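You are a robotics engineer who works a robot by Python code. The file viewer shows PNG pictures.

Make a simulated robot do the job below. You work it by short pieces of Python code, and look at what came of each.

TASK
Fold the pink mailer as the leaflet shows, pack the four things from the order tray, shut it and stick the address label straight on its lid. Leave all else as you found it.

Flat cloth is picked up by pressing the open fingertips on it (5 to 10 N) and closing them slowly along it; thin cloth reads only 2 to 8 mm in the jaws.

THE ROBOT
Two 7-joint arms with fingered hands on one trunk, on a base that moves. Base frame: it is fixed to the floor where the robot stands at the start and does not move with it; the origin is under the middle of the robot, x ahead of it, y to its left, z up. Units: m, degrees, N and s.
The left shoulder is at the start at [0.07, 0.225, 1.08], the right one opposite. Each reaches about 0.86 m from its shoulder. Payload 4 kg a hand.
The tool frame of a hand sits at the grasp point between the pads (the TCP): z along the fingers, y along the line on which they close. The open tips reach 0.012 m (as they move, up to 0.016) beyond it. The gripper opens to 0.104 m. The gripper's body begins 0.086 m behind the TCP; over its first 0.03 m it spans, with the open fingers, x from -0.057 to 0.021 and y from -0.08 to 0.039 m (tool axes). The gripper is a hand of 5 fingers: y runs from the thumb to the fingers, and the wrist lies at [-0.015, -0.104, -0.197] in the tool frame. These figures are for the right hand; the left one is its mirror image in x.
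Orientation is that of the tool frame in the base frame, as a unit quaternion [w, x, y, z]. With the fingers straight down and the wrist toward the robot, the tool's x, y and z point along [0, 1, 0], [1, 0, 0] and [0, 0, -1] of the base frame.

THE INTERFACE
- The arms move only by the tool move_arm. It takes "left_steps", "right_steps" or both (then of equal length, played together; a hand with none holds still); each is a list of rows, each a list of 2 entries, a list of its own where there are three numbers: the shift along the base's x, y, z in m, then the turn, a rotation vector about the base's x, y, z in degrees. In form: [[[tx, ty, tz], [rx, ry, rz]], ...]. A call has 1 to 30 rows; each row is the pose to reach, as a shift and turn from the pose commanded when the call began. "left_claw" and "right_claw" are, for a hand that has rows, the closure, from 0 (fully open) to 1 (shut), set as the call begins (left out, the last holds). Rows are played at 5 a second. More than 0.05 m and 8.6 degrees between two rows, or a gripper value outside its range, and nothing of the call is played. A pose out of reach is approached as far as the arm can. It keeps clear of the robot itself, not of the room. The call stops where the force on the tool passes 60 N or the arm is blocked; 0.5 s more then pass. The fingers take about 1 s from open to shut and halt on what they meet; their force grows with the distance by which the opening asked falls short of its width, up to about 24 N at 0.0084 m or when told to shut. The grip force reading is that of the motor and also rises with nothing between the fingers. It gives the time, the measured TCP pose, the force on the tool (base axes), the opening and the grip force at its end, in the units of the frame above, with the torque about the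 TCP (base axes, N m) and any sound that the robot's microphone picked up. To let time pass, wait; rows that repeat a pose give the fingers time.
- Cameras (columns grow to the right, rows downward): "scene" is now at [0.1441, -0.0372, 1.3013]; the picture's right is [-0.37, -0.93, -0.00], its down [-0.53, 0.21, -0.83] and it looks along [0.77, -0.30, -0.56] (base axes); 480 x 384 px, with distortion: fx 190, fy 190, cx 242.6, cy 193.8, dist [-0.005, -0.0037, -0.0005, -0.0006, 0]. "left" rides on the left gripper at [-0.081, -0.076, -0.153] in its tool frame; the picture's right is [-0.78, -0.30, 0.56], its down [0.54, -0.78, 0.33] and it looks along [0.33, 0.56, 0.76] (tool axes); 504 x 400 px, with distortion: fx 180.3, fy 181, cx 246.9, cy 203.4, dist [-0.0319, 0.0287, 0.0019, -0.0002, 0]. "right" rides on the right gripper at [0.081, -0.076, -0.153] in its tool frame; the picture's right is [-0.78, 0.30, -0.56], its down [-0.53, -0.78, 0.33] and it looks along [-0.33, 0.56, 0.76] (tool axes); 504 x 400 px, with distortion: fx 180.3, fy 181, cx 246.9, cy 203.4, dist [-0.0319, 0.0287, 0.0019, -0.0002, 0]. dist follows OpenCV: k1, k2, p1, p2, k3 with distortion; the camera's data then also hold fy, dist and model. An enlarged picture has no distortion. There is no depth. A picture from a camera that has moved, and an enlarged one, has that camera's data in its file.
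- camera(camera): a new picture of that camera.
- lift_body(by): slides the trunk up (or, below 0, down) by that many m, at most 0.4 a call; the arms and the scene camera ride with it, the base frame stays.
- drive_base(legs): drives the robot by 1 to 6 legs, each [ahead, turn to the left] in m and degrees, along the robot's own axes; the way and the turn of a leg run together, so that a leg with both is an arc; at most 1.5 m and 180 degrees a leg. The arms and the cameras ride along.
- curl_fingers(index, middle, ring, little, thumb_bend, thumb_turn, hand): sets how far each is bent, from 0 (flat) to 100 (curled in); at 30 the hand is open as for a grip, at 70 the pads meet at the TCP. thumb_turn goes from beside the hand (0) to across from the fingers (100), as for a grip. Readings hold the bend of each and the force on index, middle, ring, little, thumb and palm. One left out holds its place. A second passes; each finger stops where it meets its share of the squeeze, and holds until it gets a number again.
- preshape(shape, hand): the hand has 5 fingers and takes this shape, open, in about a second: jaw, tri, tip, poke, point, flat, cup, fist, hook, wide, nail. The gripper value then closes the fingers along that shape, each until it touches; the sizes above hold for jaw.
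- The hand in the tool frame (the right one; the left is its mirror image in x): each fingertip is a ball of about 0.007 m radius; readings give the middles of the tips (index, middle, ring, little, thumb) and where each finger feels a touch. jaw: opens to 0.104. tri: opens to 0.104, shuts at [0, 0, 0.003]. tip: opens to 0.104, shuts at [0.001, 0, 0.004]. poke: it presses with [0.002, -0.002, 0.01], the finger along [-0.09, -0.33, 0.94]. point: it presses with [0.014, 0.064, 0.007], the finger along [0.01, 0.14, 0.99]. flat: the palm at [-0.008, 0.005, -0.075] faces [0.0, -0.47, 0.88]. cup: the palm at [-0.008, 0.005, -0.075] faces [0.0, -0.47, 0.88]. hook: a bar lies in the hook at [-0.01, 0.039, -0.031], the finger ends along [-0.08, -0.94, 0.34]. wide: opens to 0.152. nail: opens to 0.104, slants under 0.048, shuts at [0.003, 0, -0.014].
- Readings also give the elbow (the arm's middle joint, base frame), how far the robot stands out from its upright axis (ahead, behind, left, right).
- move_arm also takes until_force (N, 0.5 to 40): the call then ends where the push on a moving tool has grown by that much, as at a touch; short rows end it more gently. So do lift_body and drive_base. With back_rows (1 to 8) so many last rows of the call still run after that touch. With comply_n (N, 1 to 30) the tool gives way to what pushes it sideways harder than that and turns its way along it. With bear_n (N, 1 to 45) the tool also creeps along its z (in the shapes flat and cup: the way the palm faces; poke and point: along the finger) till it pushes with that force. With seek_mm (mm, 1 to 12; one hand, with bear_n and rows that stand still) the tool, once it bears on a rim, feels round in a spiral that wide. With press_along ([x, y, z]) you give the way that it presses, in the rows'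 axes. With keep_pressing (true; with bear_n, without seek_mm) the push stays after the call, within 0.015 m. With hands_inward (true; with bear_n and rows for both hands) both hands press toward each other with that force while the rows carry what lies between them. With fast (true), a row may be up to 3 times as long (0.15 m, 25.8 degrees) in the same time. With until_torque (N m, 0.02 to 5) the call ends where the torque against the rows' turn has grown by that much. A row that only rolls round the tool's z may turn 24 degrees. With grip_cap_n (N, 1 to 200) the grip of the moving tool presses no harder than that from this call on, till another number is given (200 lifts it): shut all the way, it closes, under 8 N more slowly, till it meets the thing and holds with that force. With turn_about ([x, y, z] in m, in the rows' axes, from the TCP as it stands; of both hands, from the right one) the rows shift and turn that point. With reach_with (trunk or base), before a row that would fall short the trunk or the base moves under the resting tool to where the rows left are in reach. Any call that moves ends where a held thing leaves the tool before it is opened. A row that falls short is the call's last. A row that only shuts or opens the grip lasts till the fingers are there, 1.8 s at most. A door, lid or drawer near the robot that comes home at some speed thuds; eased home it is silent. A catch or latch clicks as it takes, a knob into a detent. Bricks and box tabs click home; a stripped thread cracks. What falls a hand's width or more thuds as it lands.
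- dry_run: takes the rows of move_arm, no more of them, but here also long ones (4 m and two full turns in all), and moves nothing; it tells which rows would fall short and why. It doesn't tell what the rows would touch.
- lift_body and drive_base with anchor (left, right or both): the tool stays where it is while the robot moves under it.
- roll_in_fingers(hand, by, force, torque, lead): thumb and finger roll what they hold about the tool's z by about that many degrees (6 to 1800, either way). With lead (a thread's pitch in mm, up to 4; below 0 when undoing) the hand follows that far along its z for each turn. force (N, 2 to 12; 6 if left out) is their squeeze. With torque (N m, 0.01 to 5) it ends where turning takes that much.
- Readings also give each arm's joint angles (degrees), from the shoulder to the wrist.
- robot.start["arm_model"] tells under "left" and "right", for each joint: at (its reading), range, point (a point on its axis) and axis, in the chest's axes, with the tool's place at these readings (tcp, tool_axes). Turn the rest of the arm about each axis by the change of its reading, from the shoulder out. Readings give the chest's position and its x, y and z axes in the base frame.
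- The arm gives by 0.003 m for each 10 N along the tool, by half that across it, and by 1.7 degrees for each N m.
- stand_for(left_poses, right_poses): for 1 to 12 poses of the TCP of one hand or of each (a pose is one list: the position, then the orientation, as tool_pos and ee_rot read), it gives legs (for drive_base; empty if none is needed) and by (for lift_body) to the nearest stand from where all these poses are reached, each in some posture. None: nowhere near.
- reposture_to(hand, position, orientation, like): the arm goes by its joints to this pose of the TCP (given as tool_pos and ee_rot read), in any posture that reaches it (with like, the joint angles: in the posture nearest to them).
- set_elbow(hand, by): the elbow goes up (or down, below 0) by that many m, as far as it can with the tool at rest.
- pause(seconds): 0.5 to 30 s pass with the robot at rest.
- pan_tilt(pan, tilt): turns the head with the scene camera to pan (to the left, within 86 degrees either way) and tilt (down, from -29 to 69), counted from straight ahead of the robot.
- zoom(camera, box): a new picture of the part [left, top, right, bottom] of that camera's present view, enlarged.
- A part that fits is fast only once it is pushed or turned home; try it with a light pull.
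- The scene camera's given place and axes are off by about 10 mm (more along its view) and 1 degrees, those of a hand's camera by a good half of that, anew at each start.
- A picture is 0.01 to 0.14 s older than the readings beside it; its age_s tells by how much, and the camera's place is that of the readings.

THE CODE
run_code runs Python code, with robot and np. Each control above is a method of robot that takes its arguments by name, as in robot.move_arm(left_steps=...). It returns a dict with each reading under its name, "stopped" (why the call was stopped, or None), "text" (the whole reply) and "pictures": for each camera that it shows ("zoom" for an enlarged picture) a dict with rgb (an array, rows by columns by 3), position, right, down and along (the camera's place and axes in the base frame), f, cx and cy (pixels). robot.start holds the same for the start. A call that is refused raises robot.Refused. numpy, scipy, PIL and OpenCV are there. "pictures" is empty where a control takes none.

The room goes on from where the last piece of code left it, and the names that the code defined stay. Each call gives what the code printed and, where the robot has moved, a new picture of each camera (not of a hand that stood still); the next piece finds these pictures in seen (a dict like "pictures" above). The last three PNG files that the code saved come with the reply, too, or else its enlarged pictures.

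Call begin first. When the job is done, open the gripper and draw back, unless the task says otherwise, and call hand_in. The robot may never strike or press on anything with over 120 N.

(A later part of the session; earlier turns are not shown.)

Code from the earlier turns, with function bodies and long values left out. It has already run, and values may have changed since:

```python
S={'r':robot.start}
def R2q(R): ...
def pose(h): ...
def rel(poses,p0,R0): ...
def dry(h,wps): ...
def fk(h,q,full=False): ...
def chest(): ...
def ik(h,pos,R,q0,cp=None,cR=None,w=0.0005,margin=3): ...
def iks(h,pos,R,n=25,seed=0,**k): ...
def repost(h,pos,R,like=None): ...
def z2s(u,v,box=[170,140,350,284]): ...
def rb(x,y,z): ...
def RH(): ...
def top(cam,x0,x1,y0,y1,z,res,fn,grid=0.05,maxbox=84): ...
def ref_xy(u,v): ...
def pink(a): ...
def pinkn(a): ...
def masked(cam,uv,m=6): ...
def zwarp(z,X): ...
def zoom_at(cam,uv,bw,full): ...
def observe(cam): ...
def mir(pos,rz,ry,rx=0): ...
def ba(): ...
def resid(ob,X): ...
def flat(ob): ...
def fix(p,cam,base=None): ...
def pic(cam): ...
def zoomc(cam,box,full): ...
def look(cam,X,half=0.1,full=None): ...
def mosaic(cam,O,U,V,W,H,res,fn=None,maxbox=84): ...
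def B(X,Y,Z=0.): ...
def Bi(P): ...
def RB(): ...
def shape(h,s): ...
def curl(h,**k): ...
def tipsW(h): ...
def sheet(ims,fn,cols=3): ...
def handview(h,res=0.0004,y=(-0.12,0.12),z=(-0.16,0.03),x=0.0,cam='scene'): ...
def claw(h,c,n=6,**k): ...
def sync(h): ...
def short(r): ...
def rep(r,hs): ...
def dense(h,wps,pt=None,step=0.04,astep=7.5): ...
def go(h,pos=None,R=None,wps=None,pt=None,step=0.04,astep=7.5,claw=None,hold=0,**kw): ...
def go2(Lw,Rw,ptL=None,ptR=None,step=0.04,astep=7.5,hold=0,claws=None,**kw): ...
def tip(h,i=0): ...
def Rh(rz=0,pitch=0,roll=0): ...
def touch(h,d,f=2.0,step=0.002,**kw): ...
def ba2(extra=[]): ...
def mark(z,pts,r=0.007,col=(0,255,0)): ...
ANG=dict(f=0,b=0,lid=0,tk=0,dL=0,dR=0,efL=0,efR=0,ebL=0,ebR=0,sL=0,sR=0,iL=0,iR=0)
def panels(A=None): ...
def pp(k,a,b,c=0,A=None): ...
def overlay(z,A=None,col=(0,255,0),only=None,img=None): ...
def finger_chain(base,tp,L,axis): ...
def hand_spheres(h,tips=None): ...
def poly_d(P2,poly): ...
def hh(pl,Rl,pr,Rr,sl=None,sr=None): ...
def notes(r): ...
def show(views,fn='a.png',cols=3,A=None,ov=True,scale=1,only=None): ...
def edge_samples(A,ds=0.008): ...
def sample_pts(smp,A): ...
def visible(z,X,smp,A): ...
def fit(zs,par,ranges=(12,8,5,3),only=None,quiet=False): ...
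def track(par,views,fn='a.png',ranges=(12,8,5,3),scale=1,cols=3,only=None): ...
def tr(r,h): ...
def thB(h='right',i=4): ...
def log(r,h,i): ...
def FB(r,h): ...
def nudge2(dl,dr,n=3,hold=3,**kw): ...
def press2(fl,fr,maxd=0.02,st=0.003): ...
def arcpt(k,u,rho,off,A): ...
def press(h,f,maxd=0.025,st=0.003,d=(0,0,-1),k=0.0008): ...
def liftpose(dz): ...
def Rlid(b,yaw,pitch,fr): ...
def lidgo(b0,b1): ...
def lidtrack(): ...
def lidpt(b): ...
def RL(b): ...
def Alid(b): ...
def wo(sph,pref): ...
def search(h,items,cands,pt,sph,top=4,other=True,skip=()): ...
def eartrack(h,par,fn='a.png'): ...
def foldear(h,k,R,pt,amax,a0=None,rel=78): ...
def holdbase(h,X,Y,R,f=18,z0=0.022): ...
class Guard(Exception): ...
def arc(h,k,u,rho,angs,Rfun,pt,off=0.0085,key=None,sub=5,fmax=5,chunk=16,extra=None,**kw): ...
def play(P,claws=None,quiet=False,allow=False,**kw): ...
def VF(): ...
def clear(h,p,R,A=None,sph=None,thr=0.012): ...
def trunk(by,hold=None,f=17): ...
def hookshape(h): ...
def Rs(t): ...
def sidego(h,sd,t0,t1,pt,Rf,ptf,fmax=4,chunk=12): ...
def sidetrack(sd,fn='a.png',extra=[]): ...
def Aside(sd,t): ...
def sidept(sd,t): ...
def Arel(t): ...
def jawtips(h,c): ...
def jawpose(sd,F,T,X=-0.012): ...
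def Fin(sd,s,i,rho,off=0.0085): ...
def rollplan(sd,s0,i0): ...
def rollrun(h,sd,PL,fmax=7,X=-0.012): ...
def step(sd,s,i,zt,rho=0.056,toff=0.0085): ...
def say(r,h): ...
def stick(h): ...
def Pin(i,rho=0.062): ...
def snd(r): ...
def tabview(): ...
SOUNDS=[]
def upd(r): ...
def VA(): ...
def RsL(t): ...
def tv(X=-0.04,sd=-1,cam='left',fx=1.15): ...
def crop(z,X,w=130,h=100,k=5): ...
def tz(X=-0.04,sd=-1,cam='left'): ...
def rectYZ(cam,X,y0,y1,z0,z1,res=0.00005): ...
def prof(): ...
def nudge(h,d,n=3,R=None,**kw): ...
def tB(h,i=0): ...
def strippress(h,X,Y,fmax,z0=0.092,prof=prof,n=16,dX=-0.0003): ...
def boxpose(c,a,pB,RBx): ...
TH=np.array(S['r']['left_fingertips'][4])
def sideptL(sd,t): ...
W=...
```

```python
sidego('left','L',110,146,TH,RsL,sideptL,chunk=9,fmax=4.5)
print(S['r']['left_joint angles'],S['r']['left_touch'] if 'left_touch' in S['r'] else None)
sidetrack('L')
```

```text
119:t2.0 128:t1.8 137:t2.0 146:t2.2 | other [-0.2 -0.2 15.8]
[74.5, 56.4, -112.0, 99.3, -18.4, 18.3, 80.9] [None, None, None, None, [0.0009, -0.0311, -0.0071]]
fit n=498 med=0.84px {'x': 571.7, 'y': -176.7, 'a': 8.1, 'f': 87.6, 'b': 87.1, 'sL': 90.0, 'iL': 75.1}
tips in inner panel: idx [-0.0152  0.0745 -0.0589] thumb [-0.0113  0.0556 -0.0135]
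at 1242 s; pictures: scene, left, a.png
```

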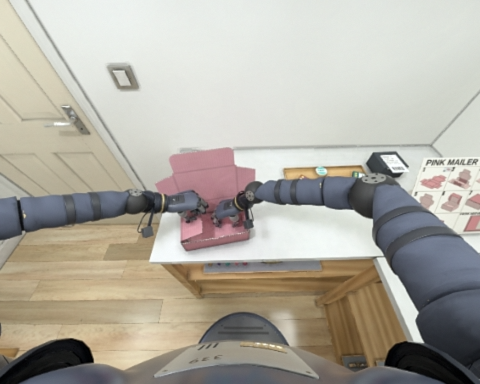

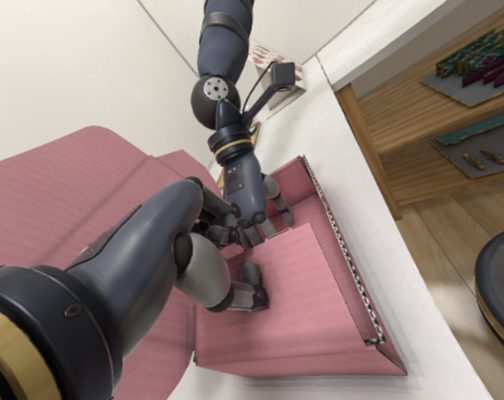

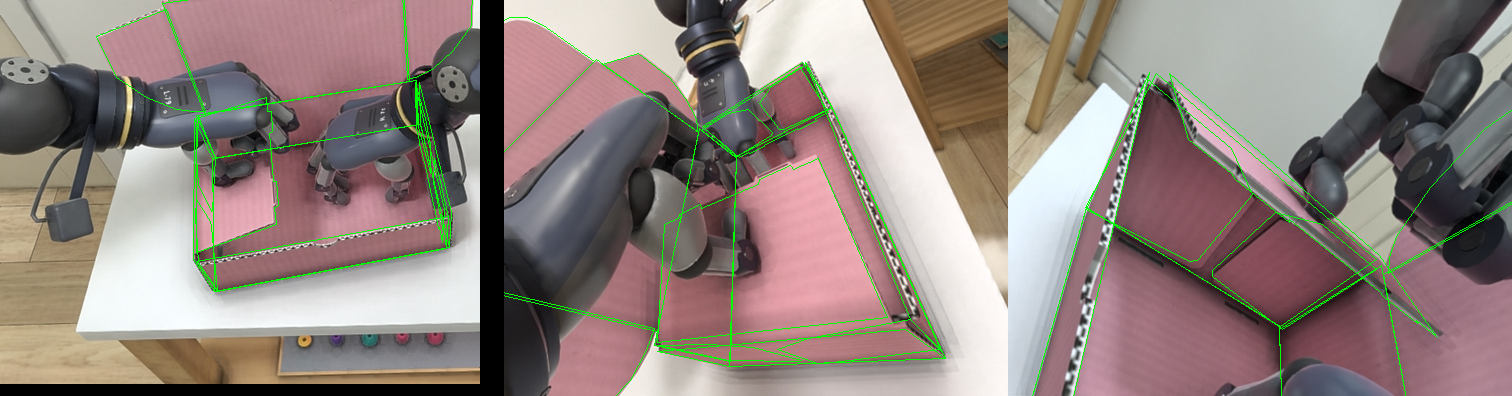

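```python
go('left',wps=[(sideptL('L',t),RsL(t)) for t in np.linspace(146,58,16)[1:]],pt=TH,hold=2)
nudge('left',[0,0.015,0.06],quiet=True)
ANG.update(sL=57,iL=45)
shape('left','jaw'); claw('left',0.35)
sidetrack('L')
PL=rollplan('L',ANG['sL'],ANG['iL'])
for s,i,F,T in PL:
    p,R,c=jawpose('L',F,T); sp=hand_spheres('left',jawtips('left',c))
    print(round(s),round(i),Bi(p).round(3),round(c,2),clear('left',p,R,{'sL':s,'iL':i},sp,0.006),hh(p,R,*pose('right'),sp))
```

```text
t1245 | l tcpB [-0.0164  0.1566  0.1267] idxB [-0.0264  0.1822  0.1788] F [0.1 0.2 0.1] ff [0.0, 0.0, 0.0, 0.0, 0.0, 0.0] w 0.0335 
   >> right_touch: [[0.0106, 0.0278, 0.0127], -, -, -, [0.0045, -0.0302, 0.0115]]
left jaw [32.0, 36.0, 36.0, 42.0, 31.0, 97.0] [[-0.0057, 0.0558, 0.0044], [0.0109, 0.0518, 0.0039], [0.0279, 0.0514, 0.0019], [0.0443, 0.0473, -0.0138], [-0.0012, -0.058, 0.0018]] 0.0953
left claw 0.35 w 0.0679 [44.0, 44.0, 44.0, 44.0, 44.0, 99.0] [-0.006, 0.0414, 0.0042] [0.0003, -0.0419, 0.0033] [0.0, 0.1, 0.0, 0.0, 0.0, 0.1] [0.3, 0.3, 0.1]
   >> right_touch: [[0.0105, 0.0283, 0.011], -, -, -, [0.0037, -0.0302, 0.0112]]
fit n=460 med=0.86px {'x': 572.1, 'y': -177.6, 'a': 8.2, 'f': 87.4, 'b': 87.4, 'sL': 61.3, 'iL': 45.7}
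tips in inner panel: idx [-0.0167  0.1247 -0.0132] thumb [-0.0214  0.0732 -0.0788]
53 42 [-0.012  0.208  0.11 ] 0.36 {'iL': (-4, 'mid1-')} (166, 'mid2', 'mid0')
61 46 [-0.012  0.186  0.116] 0.36 {'iL': (-1, 'mid1-')} (146, 'mid1', 'palm')
71 54 [-0.012  0.156  0.117] 0.36 {'iL': (0, 'mid2-')} (117, 'mid1', 'palm')
80 62 [-0.012  0.128  0.11 ] 0.36 {'iL': (0, 'mid2-')} (88, 'mid1', 'palm')
90 70 [-0.012  0.103  0.097] 0.36 {'iL': (0, 'mid2-')} (60, 'mid1', 'palm')
90 80 [-0.012  0.098  0.087] 0.36 {'iL': (0, 'mid2-')} (53, 'mid1', 'palm')
90 92 [-0.012  0.094  0.076] 0.4 {'efL': (0, 'th2-'), 'sL': (0, 'th2-'), 'iL': (0, 'mid2-')} (47, 'mid1', 'idx0')
90 105 [-0.012  0.094  0.067] 0.43 {'efL': (0, 'th2-'), 'sL': (0, 'th2-'), 'iL': (0, 'mid2-')} (40, 'mid1', 'mid0')
90 120 [-0.012  0.095  0.057] 0.48 {'efL': (-1, 'th2-'), 'sL': (0, 'th2-'), 'iL': (0, 'mid2-')} (36, 'mid1', 'mid0')
90 135 [-0.012  0.098  0.047] 0.56 {'efL': (-1, 'th2-'), 'sL': (0, 'th2-'), 'iL': (0, 'mid2-')} (37, 'mid1', 'mid0')
90 150 [-0.012  0.103  0.038] 0.67 {'efL': (-1, 'th2-'), 'sL': (0, 'th2-'), 'iL': (0, 'mid2-')} (40, 'mid0', 'mid0')
90 162 [-0.012  0.108  0.032] 0.76 {'efL': (-1, 'th2-'), 'sL': (0, 'th2-'), 'iL': (1, 'mid2-')} (43, 'mid0', 'mid0')
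90 172 [-0.012  0.112  0.028] 0.85 {'efL': (-1, 'th2-'), 'sL': (0, 'th2-'), 'iL': (1, 'mid2-')} (49, 'mid0', 'mid0')
90 180 [-0.012  0.116  0.026] 0.93 {'efL': (-1, 'th2-'), 'sL': (0, 'th2-'), 'iL': (1, 'idx2-')} (54, 'mid0', 'mid0')
at 1249 s; pictures: scene, left, a.png
```

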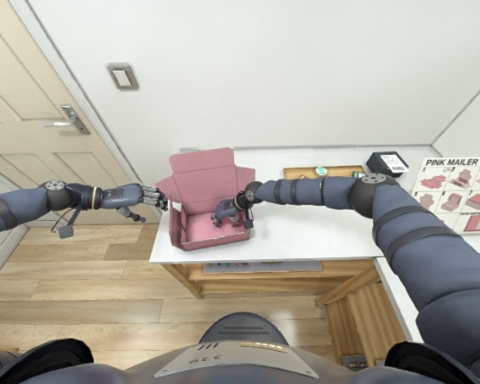

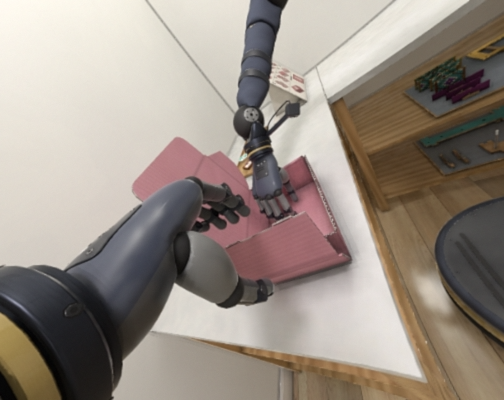

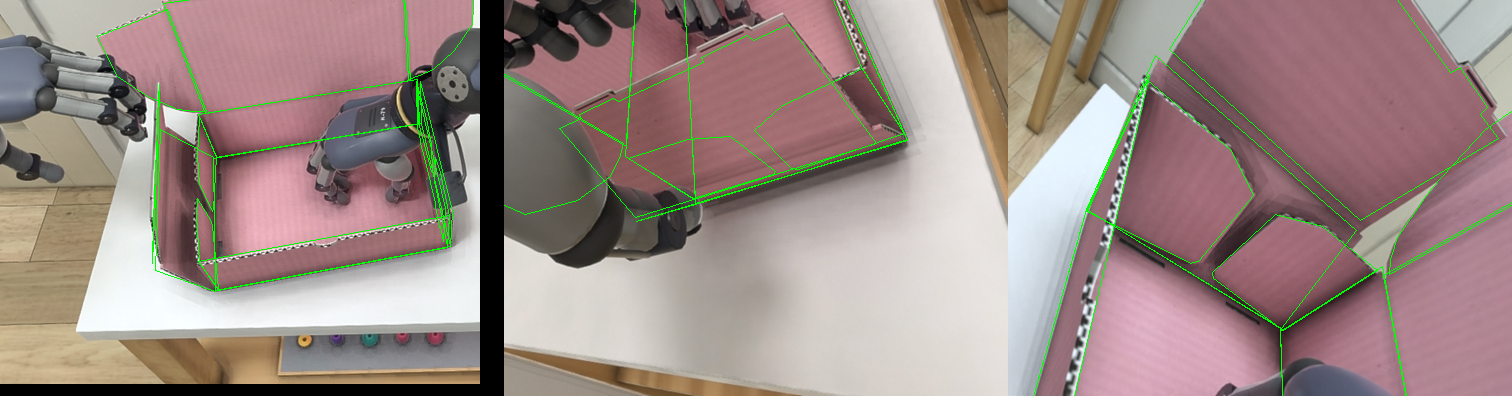

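```python
def rollplan2(sd,s0,i0,s1=85):
    out=[]
    for s,i in [(s0-10,i0-6)]+[(s0+(s1-s0)*t,i0+(72-i0)*t) for t in(0,.33,.66,1)]+[(s1,82)]:
        F=Fin(sd,s,i,0.057); a=np.radians(np.interp(i+s,[100,170],[28,25])); out.append((s,i,F,F+0.081*np.array([np.cos(a),-np.sin(a)])))
    for i,zt in((94,0.056),(107,0.052),(120,0.046),(135,0.039),(150,0.032),(162,0.027),(172,0.024),(180,0.023)):
        out.append(step(sd,s1 if i<140 else 88,i,zt))
    return out
PL=rollplan2('L',ANG['sL'],ANG['iL'])
p,R,c=jawpose('L',*PL[0][2:])
go('left',wps=[(p+RB().apply([0,0.02,0.05]),R),(p+RB().apply([0,0.005,0.0]),R)],claw=c,step=0.02,hold=2)
rollrun('left','L',PL[:7])
sidetrack('L')
```

```text
t1251 | l tcpB [-0.0121  0.2199  0.108 ] idxB [-0.0181  0.1815  0.1239] F [ 0.   0.3 -0.3] ff [0.0, 0.0, 0.0, 0.0, 0.0, 0.0] w 0.0679 
   >> right_touch: [[0.0093, 0.028, 0.0124], -, -, -, [0.0038, -0.0298, 0.0107]]
s51 i40 c0.36 ff [0.0, 0.0, 0.0, 0.1, 0.1] F [-0.5  0.1 -0.2] mid [0.1762 0.1242] th [0.2498 0.0858] oth [-0.3  0.3 16. ] []
s61 i46 c0.36 ff [0.0, 0.1, 0.0, 0.0, 0.1] F [ 0.1  0.3 -0.1] mid [0.1474 0.132 ] th [0.2212 0.0942] oth [ 0.  -0.2 16.1] []
s69 i54 c0.36 ff [0.3, 0.0, 0.1, 0.0, 0.1] F [0.1 0.4 0.2] mid [0.1204 0.1321] th [0.1946 0.0949] oth [-0.1 -0.2 15.5] []
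s77 i63 c0.36 ff [0.8, 0.1, 0.1, 0.1, 0.1] F [-0.2  0.3  0.1] mid [0.0948 0.1254] th [0.1696 0.0895] oth [-0.2 -0.3 15.4] []
s85 i72 c0.36 ff [0.0, 1.8, 0.2, 0.1, 0.0] F [-0.3  1.3  1.3] mid [0.0734 0.1125] th [0.1458 0.0794] oth [ 0.2 -0.3 15.5] []
s85 i82 c0.36 ff [0.0, 1.9, 0.0, 0.0, 0.0] F [0.5 1.  1.9] mid [0.0655 0.1049] th [0.1405 0.0713] oth [ 0.   0.1 15.9] []
s85 i94 c0.41 ff [0.0, 1.8, 0.0, 0.0, 0.0] F [-0.1  0.7  1.8] mid [0.0641 0.0928] th [0.1319 0.0567] oth [-0. -0. 16.] []
fit n=398 med=1.04px {'x': 572.0, 'y': -176.6, 'a': 8.2, 'f': 87.4, 'b': 88.0, 'sL': 90.6, 'iL': 92.9}
tips in inner panel: idx [-0.0184  0.0496 -0.013 ] thumb [-0.0118 -0.0159  0.027 ]
at 1263 s; pictures: scene, left, a.png
```

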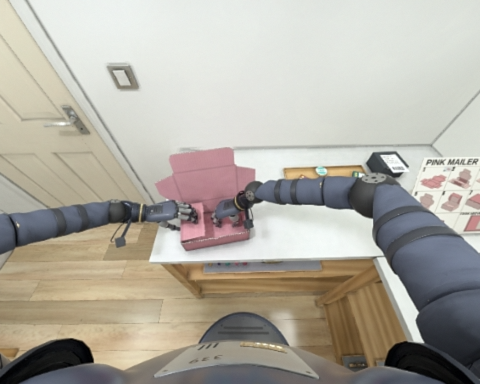

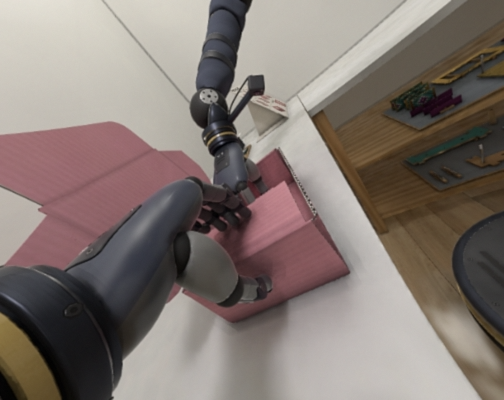

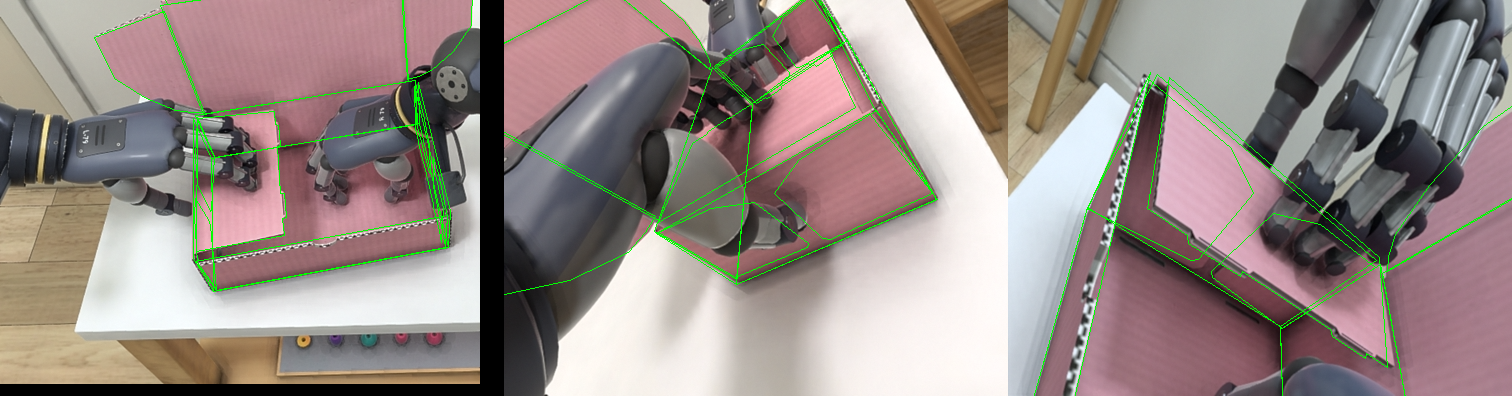

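```python
rollrun('left','L',PL[7:10])
ANG.update(sL=88,iL=135)
sidetrack('L')
```

```text
s85 i107 c0.44 ff [0.1, 1.5, 0.1, 0.0, 0.1] F [ 0.3 -0.2  1.8] mid [0.0651 0.0797] th [0.1329 0.0527] oth [-0.2 -0.1 15.8] []
s85 i120 c0.49 ff [1.0, 0.8, 0.0, 0.1, 0.1] F [0.1 0.2 1.8] mid [0.0649 0.0652] th [0.1306 0.0461] oth [ 0.2 -0.3 15.8] []
s85 i135 c0.57 ff [1.3, 1.1, 0.0, 0.0, 0.0] F [ 0.1 -0.5  2.7] mid [0.0702 0.053 ] th [0.1301 0.0404] oth [-0.2 -0.  15.4] []
fit n=306 med=0.60px {'x': 571.9, 'y': -175.7, 'a': 8.2, 'f': 87.5, 'b': 87.7, 'sL': 90.7, 'iL': 132.5}
tips in inner panel: idx [-0.019   0.0509 -0.0093] thumb [-0.0124  0.0155  0.0412]
at 1266 s; pictures: scene, left, a.png
```

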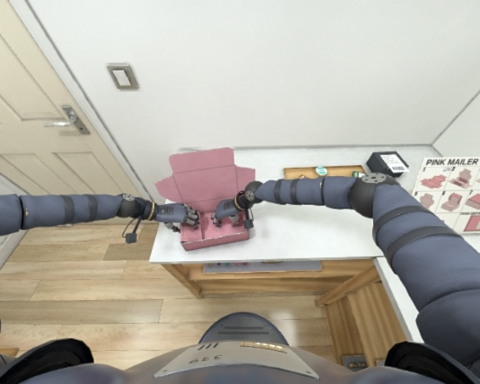

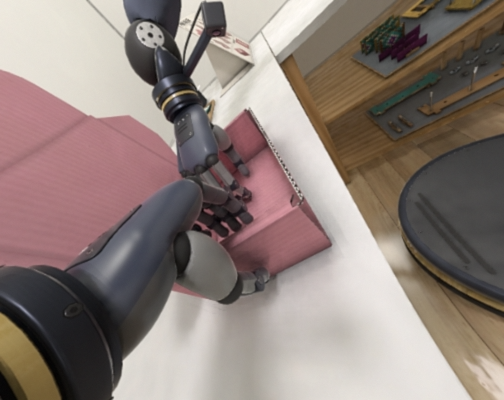

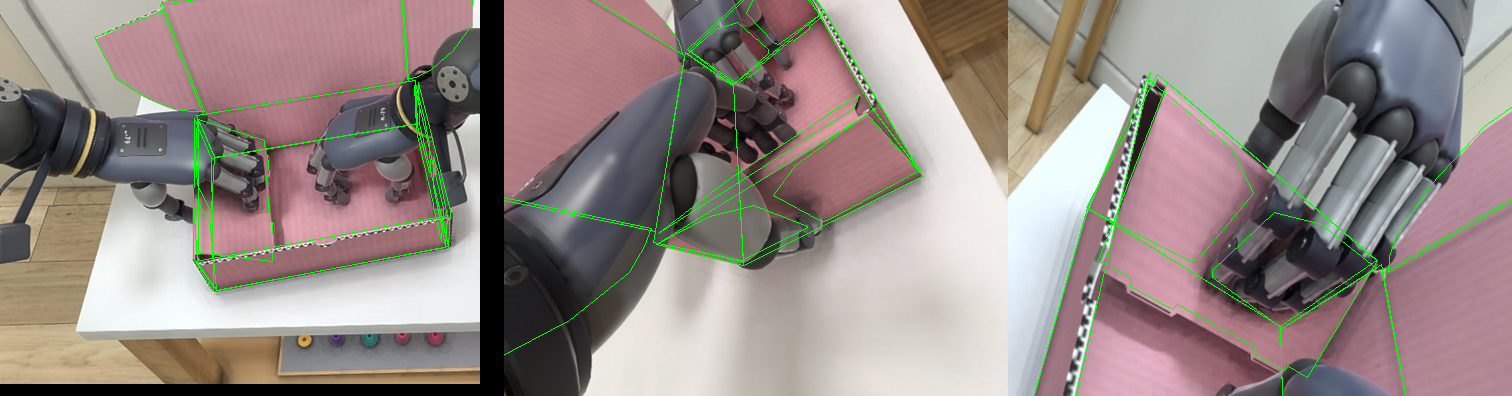

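```python
ims=[]
for i,zt,s in((143,0.035,86),(152,0.031,87),(162,0.027,88),(170,0.024,88),(176,0.023,89),(180,0.023,89)):
    rollrun('left','L',[step('L',s,i,zt)],fmax=9)
    ims.append(tv(-0.04,1,'right'))
sheet(ims,'a.png',3); print(SOUNDS)
```

```text
s86 i143 c0.62 ff [1.3, 1.2, 0.1, 0.1, 0.0] F [-0.5 -1.1  2.3] mid [0.0756 0.0462] th [0.1304 0.0367] oth [ 0.3 -0.  16. ] []
s87 i152 c0.68 ff [0.8, 0.4, 0.6, 0.0, 0.5] F [-0.3  0.1  1.7] mid [0.0832 0.0389] th [0.1274 0.0339] oth [ 0.2  0.  15.9] []
s88 i162 c0.77 ff [3.0, 1.6, 0.8, 0.0, 4.6] F [0.4 1.1 7. ] mid [0.0873 0.0332] th [0.1237 0.0311] oth [ 0.7 -0.  15.4] []
s88 i170 c0.84 ff [9.5, 6.2, 1.6, 0.2, 14.5] F [-0.4 -1.3 10.5] mid [0.0909 0.0325] th [0.1248 0.0315] oth [ 1.  -0.1 15.2] []
Traceback (most recent call last):
  File "code164", line 4, in <module>
    rollrun('left','L',[step('L',s,i,zt)],fmax=9)
    ~~~~~~~^^^^^^^^^^^^^^^^^^^^^^^^^^^^^^^^^^^^^^
  File "code98", line 9, in rollrun
    if max(ff)>fmax: raise Guard('force')
                     ^^^^^^^^^^^^^^^^^^^^
Guard: force
at 1272 s; pictures: scene, left, 1919_zoom.png, 1922_zoom.png, 1925_zoom.png
```

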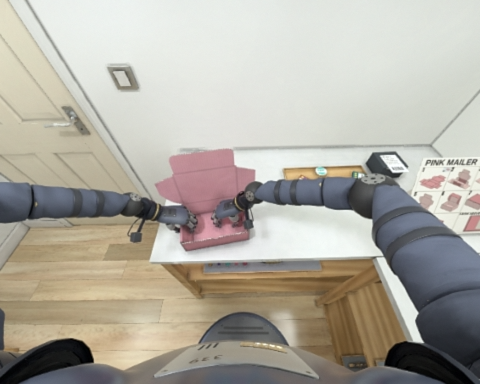

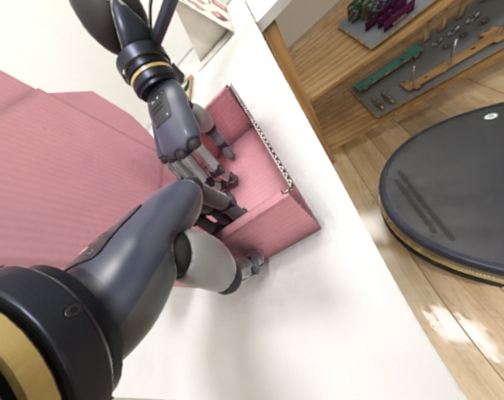

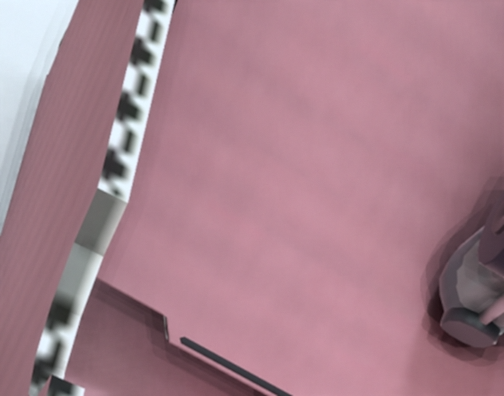

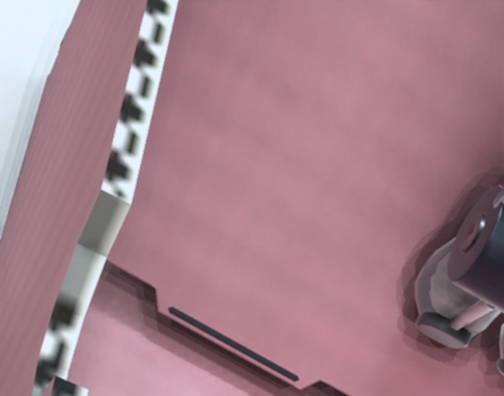

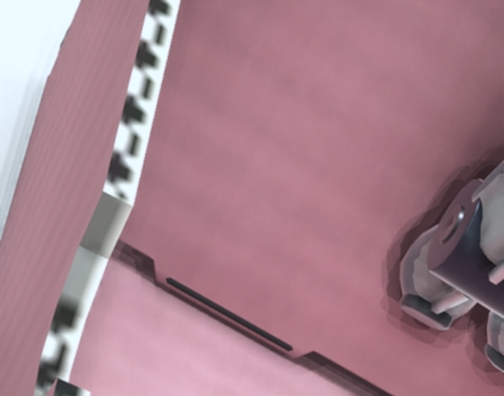

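```python
claw('left',0.68,n=5)
sync('left')
print(tB('left',1),tB('left',4),FB(S['r'],'left'))
ims=[tv(-0.04,1,'right')]
def pinchat(h,sd,Fy,Ty,z,X=-0.012,zT=None):
    p,R,c=jawpose(sd,(Fy,z),(Ty,z if zT is None else zT),X)
    r=go(h,p,R,step=0.005,astep=3,claw=c,hold=4,quiet=True); oh='left' if h=='right' else 'right'
    print('c%.2f'%c,'ff',r[h+'_finger forces'][:5],'F',FB(r,h).round(1),'mid',tB(h,1)[1:].round(4),'th',tB(h,4)[1:].round(4),'oth',FB(r,oh).round(1)); return r
pinchat('left','L',0.073,0.130,0.028)
pinchat('left','L',0.076,0.129,0.021)
for Fy in(0.084,0.090,0.096,0.102):
    r=pinchat('left','L',Fy,0.1275,0.021); ims.append(tv(-0.04,1,'right'))
    if max(r['left_finger forces'])>18: break
sheet(ims,'a.png',3); print(SOUNDS)
```

```text
left claw 0.68 w 0.0324 [57.0, 57.0, 58.0, 61.0, 58.0, 100.0] [-0.0064, 0.0239, 0.0045] [-0.0002, -0.0222, 0.0013] [0.9, 0.4, 0.0, 0.0, 0.1, 0.1] [0.0, -1.4, 0.1]
   >> left_touch: [[-0.0063, 0.0177, 0.0063], [0.0111, 0.0177, 0.0063], -, -, -]
   >> right_touch: [[0.0106, 0.0282, 0.0114], -, -, -, [0.0039, -0.03, 0.0104]]
[0.0002 0.0847 0.0323] [-0.0112  0.1311  0.031 ] [-0.1932 -0.9219  0.9   ]
c0.59 ff [0.9, 0.0, 0.0, 0.1, 0.1] F [-0.  -0.9  0.3] mid [0.0739 0.0208] th [0.1323 0.023 ] oth [ 0.   0.3 15.9]
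c0.63 ff [0.2, 0.7, 0.0, 0.0, 0.0] F [-0.2 -0.9  0.8] mid [0.0791 0.0156] th [0.1328 0.017 ] oth [-0.2 -0.1 16.1]
c0.73 ff [1.4, 1.7, 0.9, 0.1, 2.3] F [-0.1 -1.6  0.1] mid [0.0835 0.0151] th [0.1238 0.0174] oth [-0.3  0.3 16. ]
c0.79 ff [2.8, 1.6, 1.1, 0.0, 3.6] F [-0.3 -1.6 -0.2] mid [0.0894 0.0151] th [0.1251 0.018 ] oth [-0.3  0.  15.6]
c0.85 ff [0.4, 0.0, 0.4, 0.1, 1.6] F [ 0.1  1.  -0. ] mid [0.1003 0.0156] th [0.1262 0.0169] oth [-0.3 -0.7 16.2]
c0.91 ff [3.4, 2.8, 0.6, 0.4, 4.5] F [-0.2 -1.6  0.3] mid [0.1049 0.0149] th [0.1249 0.0183] oth [-0.4 -0.2 15.3]
[(1093.9, 'heard: click, click'), (1102.7, 'heard: click, click')]
at 1284 s; pictures: scene, left, a.png
```

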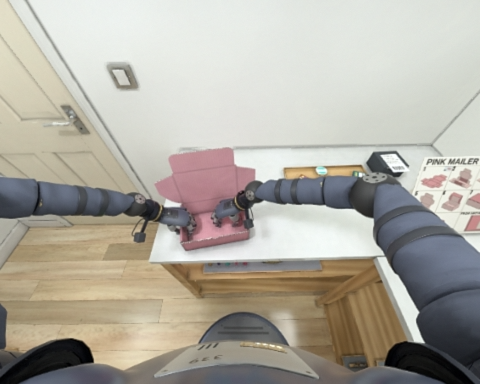

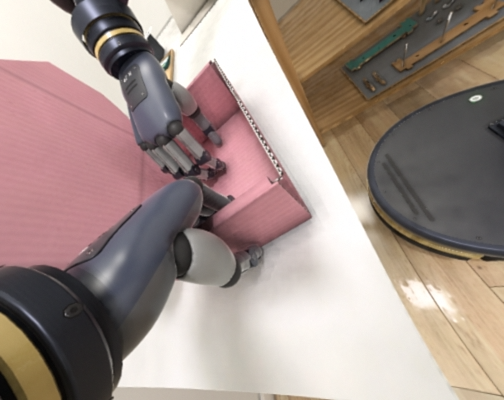

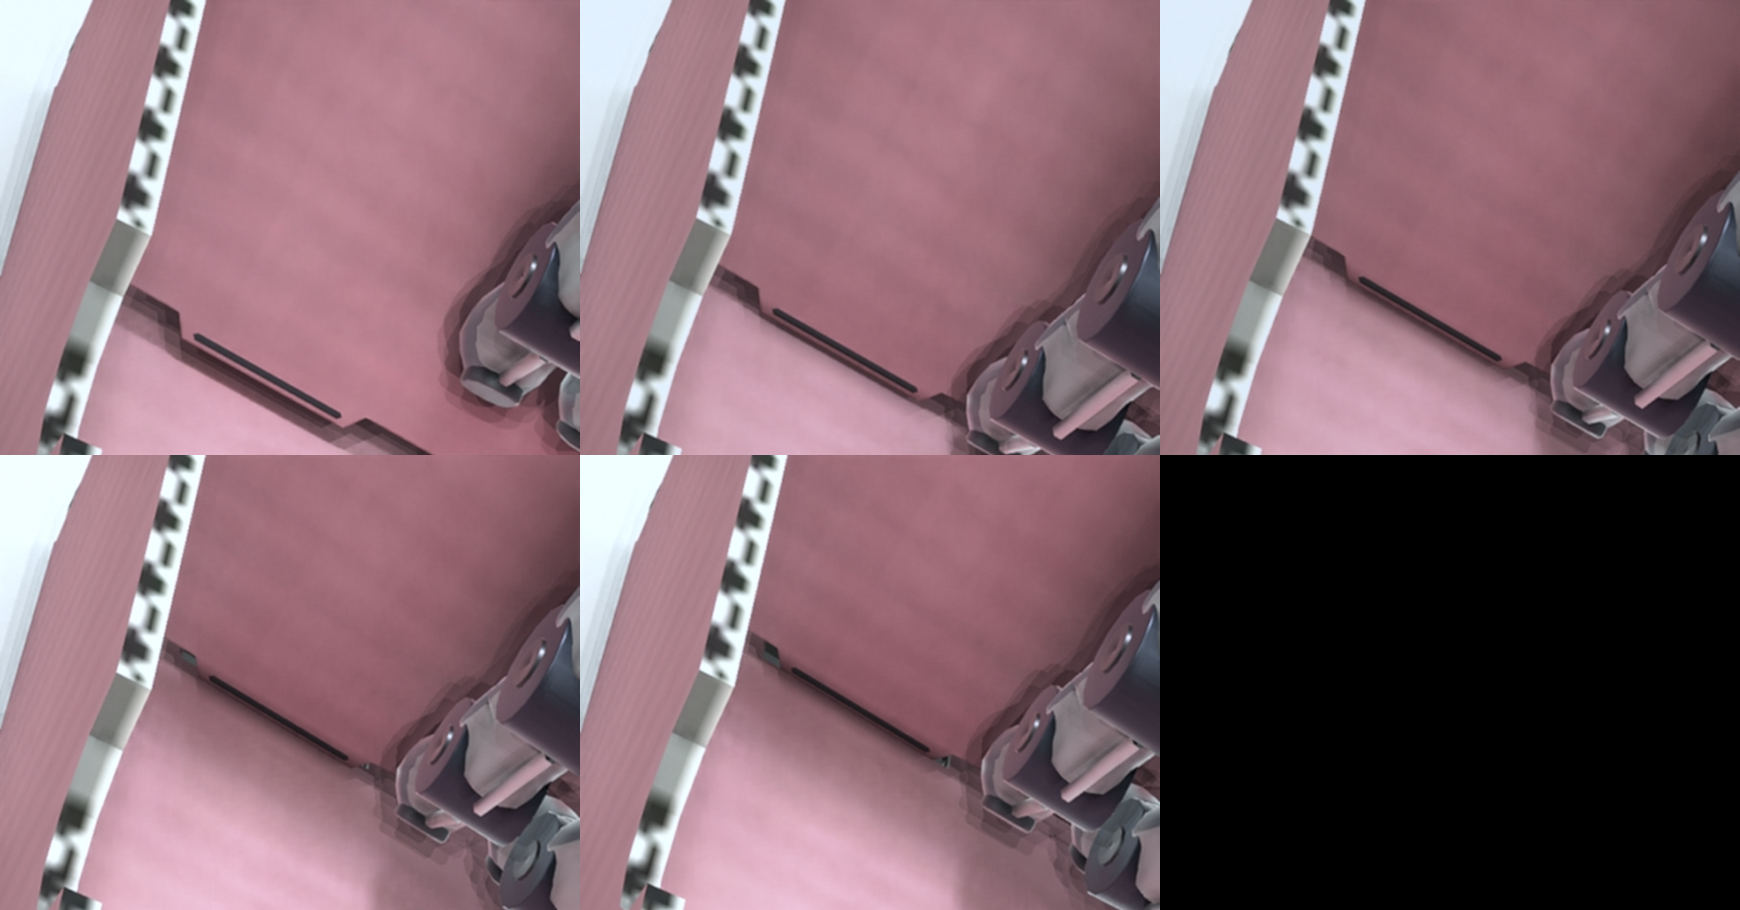

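```python
ANG.update(sL=90,iL=180)
try: nudge('right',[0,0,0.025],n=4,quiet=True)
except Guard as e: print(e); sync('right')
go('right',B(-0.02,-0.045,0.13),Rh(70,0),step=0.02,quiet=True)
shape('right','poke')
PKr=np.array(S['r']['right_fingertips'][0]); print(PKr)
Rpr=Rh(30,40,-20)
sph=hand_spheres('right'); keep=[i for i,n in enumerate(sph[2]) if n!='idx2']; sp=(sph[0][keep],sph[1][keep],[sph[2][i] for i in keep])
Wp=[(B(-0.07,-0.02,0.15),Rh(50,25,-10)),(B(-0.075,0.1135,0.125),Rpr),(B(-0.06,0.1135,0.0875),Rpr)]
for P,R in Wp:
    p=P-R.apply(PKr); print(clear('right',p,R,sph=sp,thr=0.015),hh(*pose('left'),p,R))
dry('right',[(P-R.apply(PKr),R) for P,R in Wp])
```

```text
short: stopped in row 4 (right hand): the held thing left the tool; the commanded pose is now the measured one
right poke [71.0, 92.0, 93.0, 93.0, 100.0, 94.0] [[0.0019, 0.0029, 0.004], [-0.0094, -0.0041, -0.0451], [-0.0253, -0.0069, -0.0521], [-0.0385, -0.0083, -0.0574], [0.0109, 0.0016, -0.0385]] 0.0
[0.0019 0.0029 0.004 ]
{} (112, 'palm', 'idx2')
{} (34, 'cam', 'idx0')
{'sL': (14, 'idx1+'), 'iL': (15, 'idx1+')} (23, 'palm', 'mid0')
every row is in reach
right fingertips at the last pose, as now bent (base frame): [[0.496, -0.072, 0.907], [0.466, -0.094, 0.942], [0.47, -0.109, 0.95], [0.473, -0.12, 0.958], [0.462, -0.074, 0.934]]
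at 1288 s; pictures: scene, right
```

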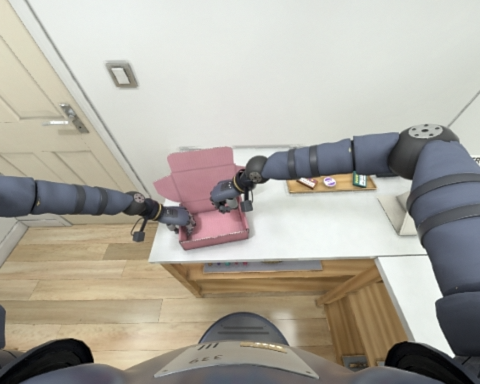

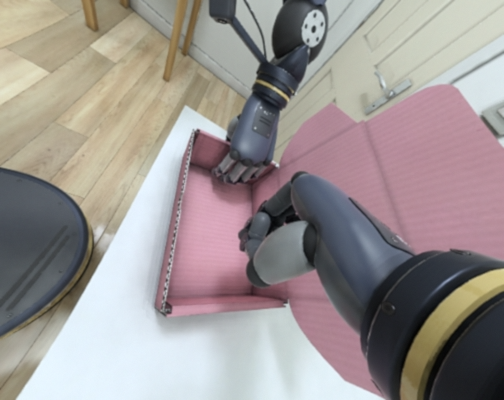

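```python
go('right',wps=Wp[:2],pt=PKr,step=0.025,hold=3)
print(S['r']['right_joint angles'],S['r']['left_finger forces'])
def profL(): return rectYZ('right',-0.074,0.13,0.105,0.07,0.095)
zs=track(['x','y','a'],[('scene',B(0.0,0,0.07),0.28),('left',B(-0.05,0.08,0.05),0.15),('right',B(-0.07,0.06,0.04),0.12)],fn='b.png')
sheet([profL()],'a.png',1)
```

```text
t1292 | r tcpB [-0.079   0.1095  0.1262] idxB [-0.0784  0.1108  0.122 ] F [ 0.  -0.  -0.1] ff [0.0, 0.1, 0.1, 0.0, 0.1, 0.0] w 0.0000 
   >> left_touch: [-, [0.0106, 0.0068, 0.0044], -, -, [-0.0001, -0.0041, 0.0023]]
[33.2, 5.0, -91.6, 102.8, -39.2, -60.8, 56.0] [0.1, 0.5, 0.1, 0.0, 0.8, 0.0]
fit n=480 med=0.91px {'x': 573.2, 'y': -173.1, 'a': 8.4}
at 1292 s; pictures: scene, right, b.png, a.png
```

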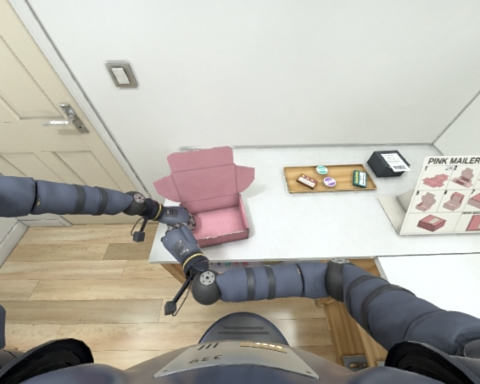

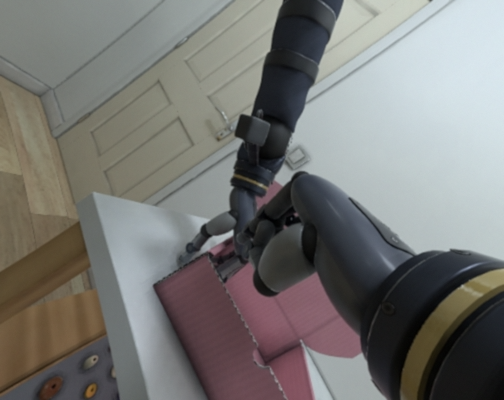

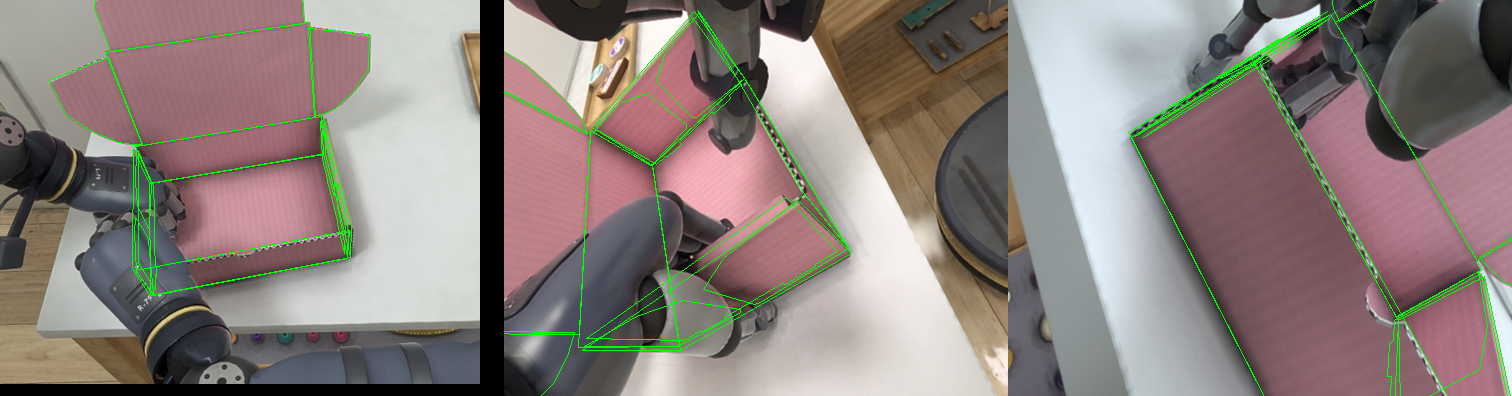

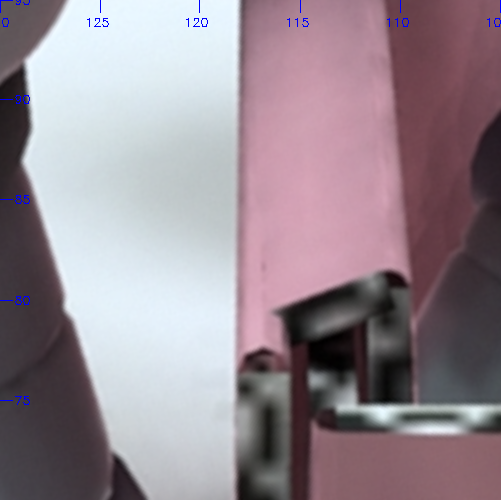

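```python
claw('left',0.95,n=5)
PKr=np.array(S['r']['right_fingertips'][0])
go('right',B(-0.06,0.1108,0.100),Rpr,pt=PKr,step=0.01,hold=3)
ims=[profL()]
strippress('right',-0.060,0.1108,21,z0=0.094)
ims.append(profL())
sheet(ims,'a.png',3); print(SOUNDS,S['r']['left_finger forces'],FB(S['r'],'left'))
```

```text
left claw 0.95 w 0.0084 [67.0, 67.0, 67.0, 67.0, 68.0, 100.0] [-0.0054, 0.0116, 0.0049] [-0.0015, -0.0081, 0.0027] [4.3, 2.9, 0.6, 0.1, 7.6, 0.0] [-0.1, -0.3, -0.2]
   >> left_touch: [[-0.006, 0.0067, 0.0041], [0.0105, 0.0063, 0.0043], [0.0272, 0.0062, -0.0002], -, [-0.0002, -0.0023, 0.0013]]
t1295 | r tcpB [-0.0602  0.1104  0.1044] idxB [-0.0596  0.1117  0.1001] F [ 0.4 -0.2  0.3] ff [0.0, 0.0, 0.1, 0.1, 0.0, 0.1] w 0.0000 
   >> left_touch: [[-0.006, 0.0075, 0.0046], [0.0114, 0.007, 0.0041], [0.0271, 0.0066, -0.0005], -, [-0.0002, -0.003, 0.0016]]
   ** SOUND heard: click, click
   ** SOUND heard: click, click, click, click, click, click
-0(110.8,92.7) 1(111.9,90.7) 2(114.8,89.3) 5(113.2,87.8) 8(111.0,88.0) 13(111.5,87.5) 18(112.1,87.4) 21(114.4,86.3) [ 0.5  0.3 21.2]
[(1093.9, 'heard: click, click'), (1102.7, 'heard: click, click'), (1304.7, 'heard: click, click'), (1306.0, 'heard: click, click, click, click, click, click')] [2.2, 2.3, 0.5, 0.0, 5.2, 0.0] [ 1.915   0.0304 -3.7   ]
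at 1309 s; pictures: scene, right, a.png
```

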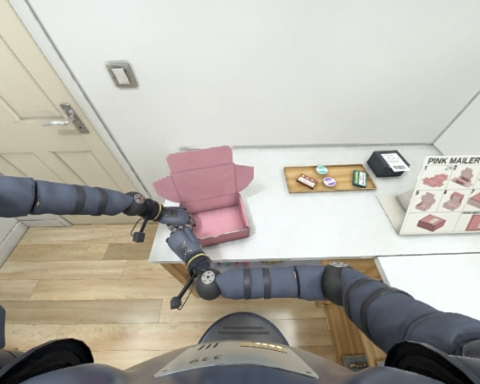

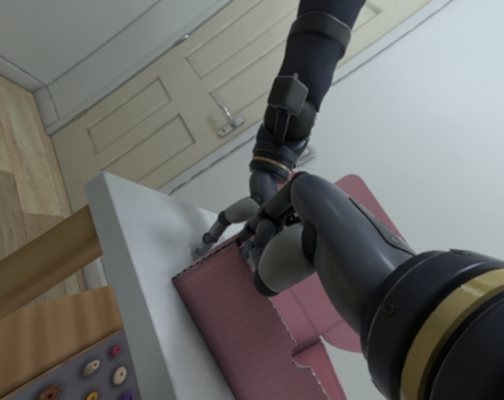

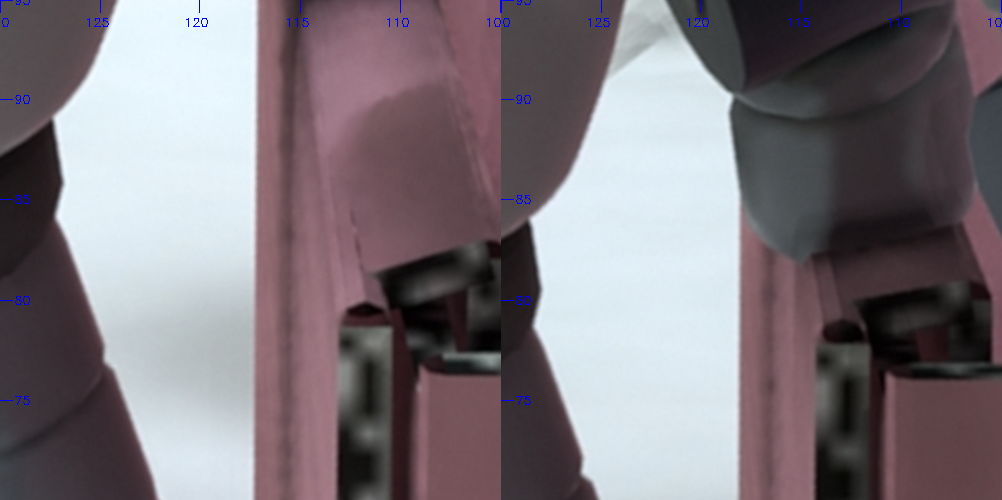

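```python
def profL(): return rectYZ('right',-0.074,0.123,0.098,0.07,0.095)
for dz in(0.012,0.012,0.006):
    r=nudge('right',[0.0015,0.0,dz],n=3,hold=3,quiet=True); print(FB(r,'right').round(1),tB('right').round(4))
claw('left',0.91,n=5)
sheet([profL()],'a.png',3)
```

```text
** SOUND heard: click, click
[1.7 3.3 6.7] [-0.063   0.1117  0.0875]
[ 0.  -0.1 -0.2] [-0.06    0.1079  0.097 ]
[-0.1 -0.2  0. ] [-0.0586  0.109   0.1034]
left claw 0.91 w 0.0088 [65.0, 66.0, 67.0, 67.0, 68.0, 100.0] [-0.0064, 0.0136, 0.0043] [-0.0011, -0.0104, 0.0026] [0.3, 0.2, 0.0, 0.1, 0.9, 0.1] [-0.8, -0.4, -0.6]
   >> left_touch: [[-0.0067, 0.0068, 0.0032], -, -, -, [-0.0001, -0.0027, 0.0029]]
at 1315 s; pictures: scene, right, a.png
```

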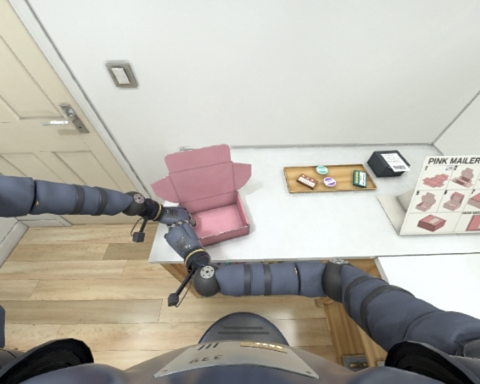

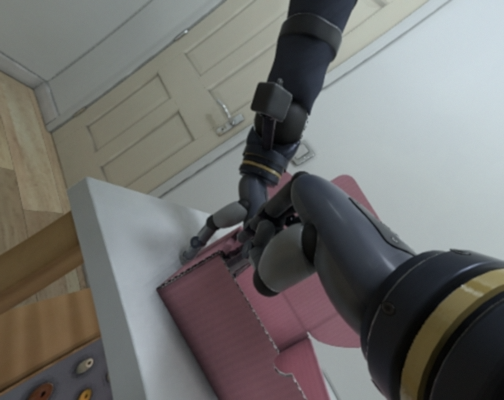

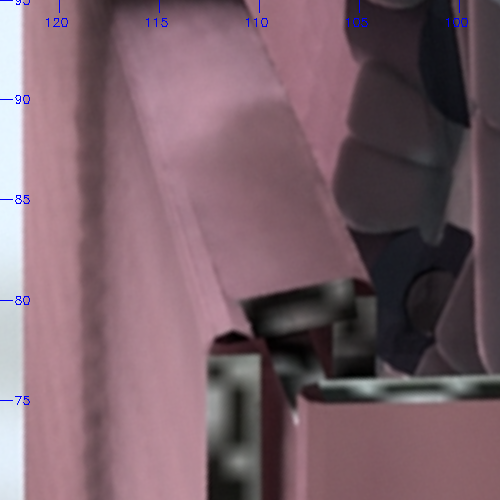

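```python
ims=[]
strippress('right',-0.061,0.1048,16,z0=0.094); ims.append(profL())
claw('left',0.75,n=5); ims.append(profL())
for k in range(7):
    dy=float(np.clip((0.1055-tB('right')[1])*0.6,-0.0012,0.0012))
    r=nudge('right',[-0.0003,dy,-0.003],n=2,hold=3,quiet=True); F=FB(r,'right'); print(F.round(1),tB('right').round(4))
    if F[2]>31 or tB('right')[2]<0.08: break
ims.append(profL())
sheet(ims,'a.png',3); print(SOUNDS)
```

```text
-0(106.8,91.8) 0(107.6,89.4) 5(105.8,87.2) 10(105.5,87.7) 14(106.9,87.6) 20(107.3,85.8) [ 2.2  0.4 20.1]
left claw 0.75 w 0.0271 [60.0, 60.0, 60.0, 60.0, 59.0, 100.0] [-0.0059, 0.0202, 0.0045] [0.0004, -0.0214, 0.0037] [0.1, 0.0, 0.0, 0.0, 0.0, 0.0] [-0.1, 0.0, -0.9]
   >> right_touch: [[0.0027, -0.0017, 0.0062], -, -, -, -]
[-0.2 -0.1 -0.2] [-0.0632  0.1034  0.0745]
[(1093.9, 'heard: click, click'), (1102.7, 'heard: click, click'), (1304.7, 'heard: click, click'), (1306.0, 'heard: click, click, click, click, click, click'), (1310.7, 'heard: click, click')]
at 1330 s; pictures: scene, right, left, a.png
```

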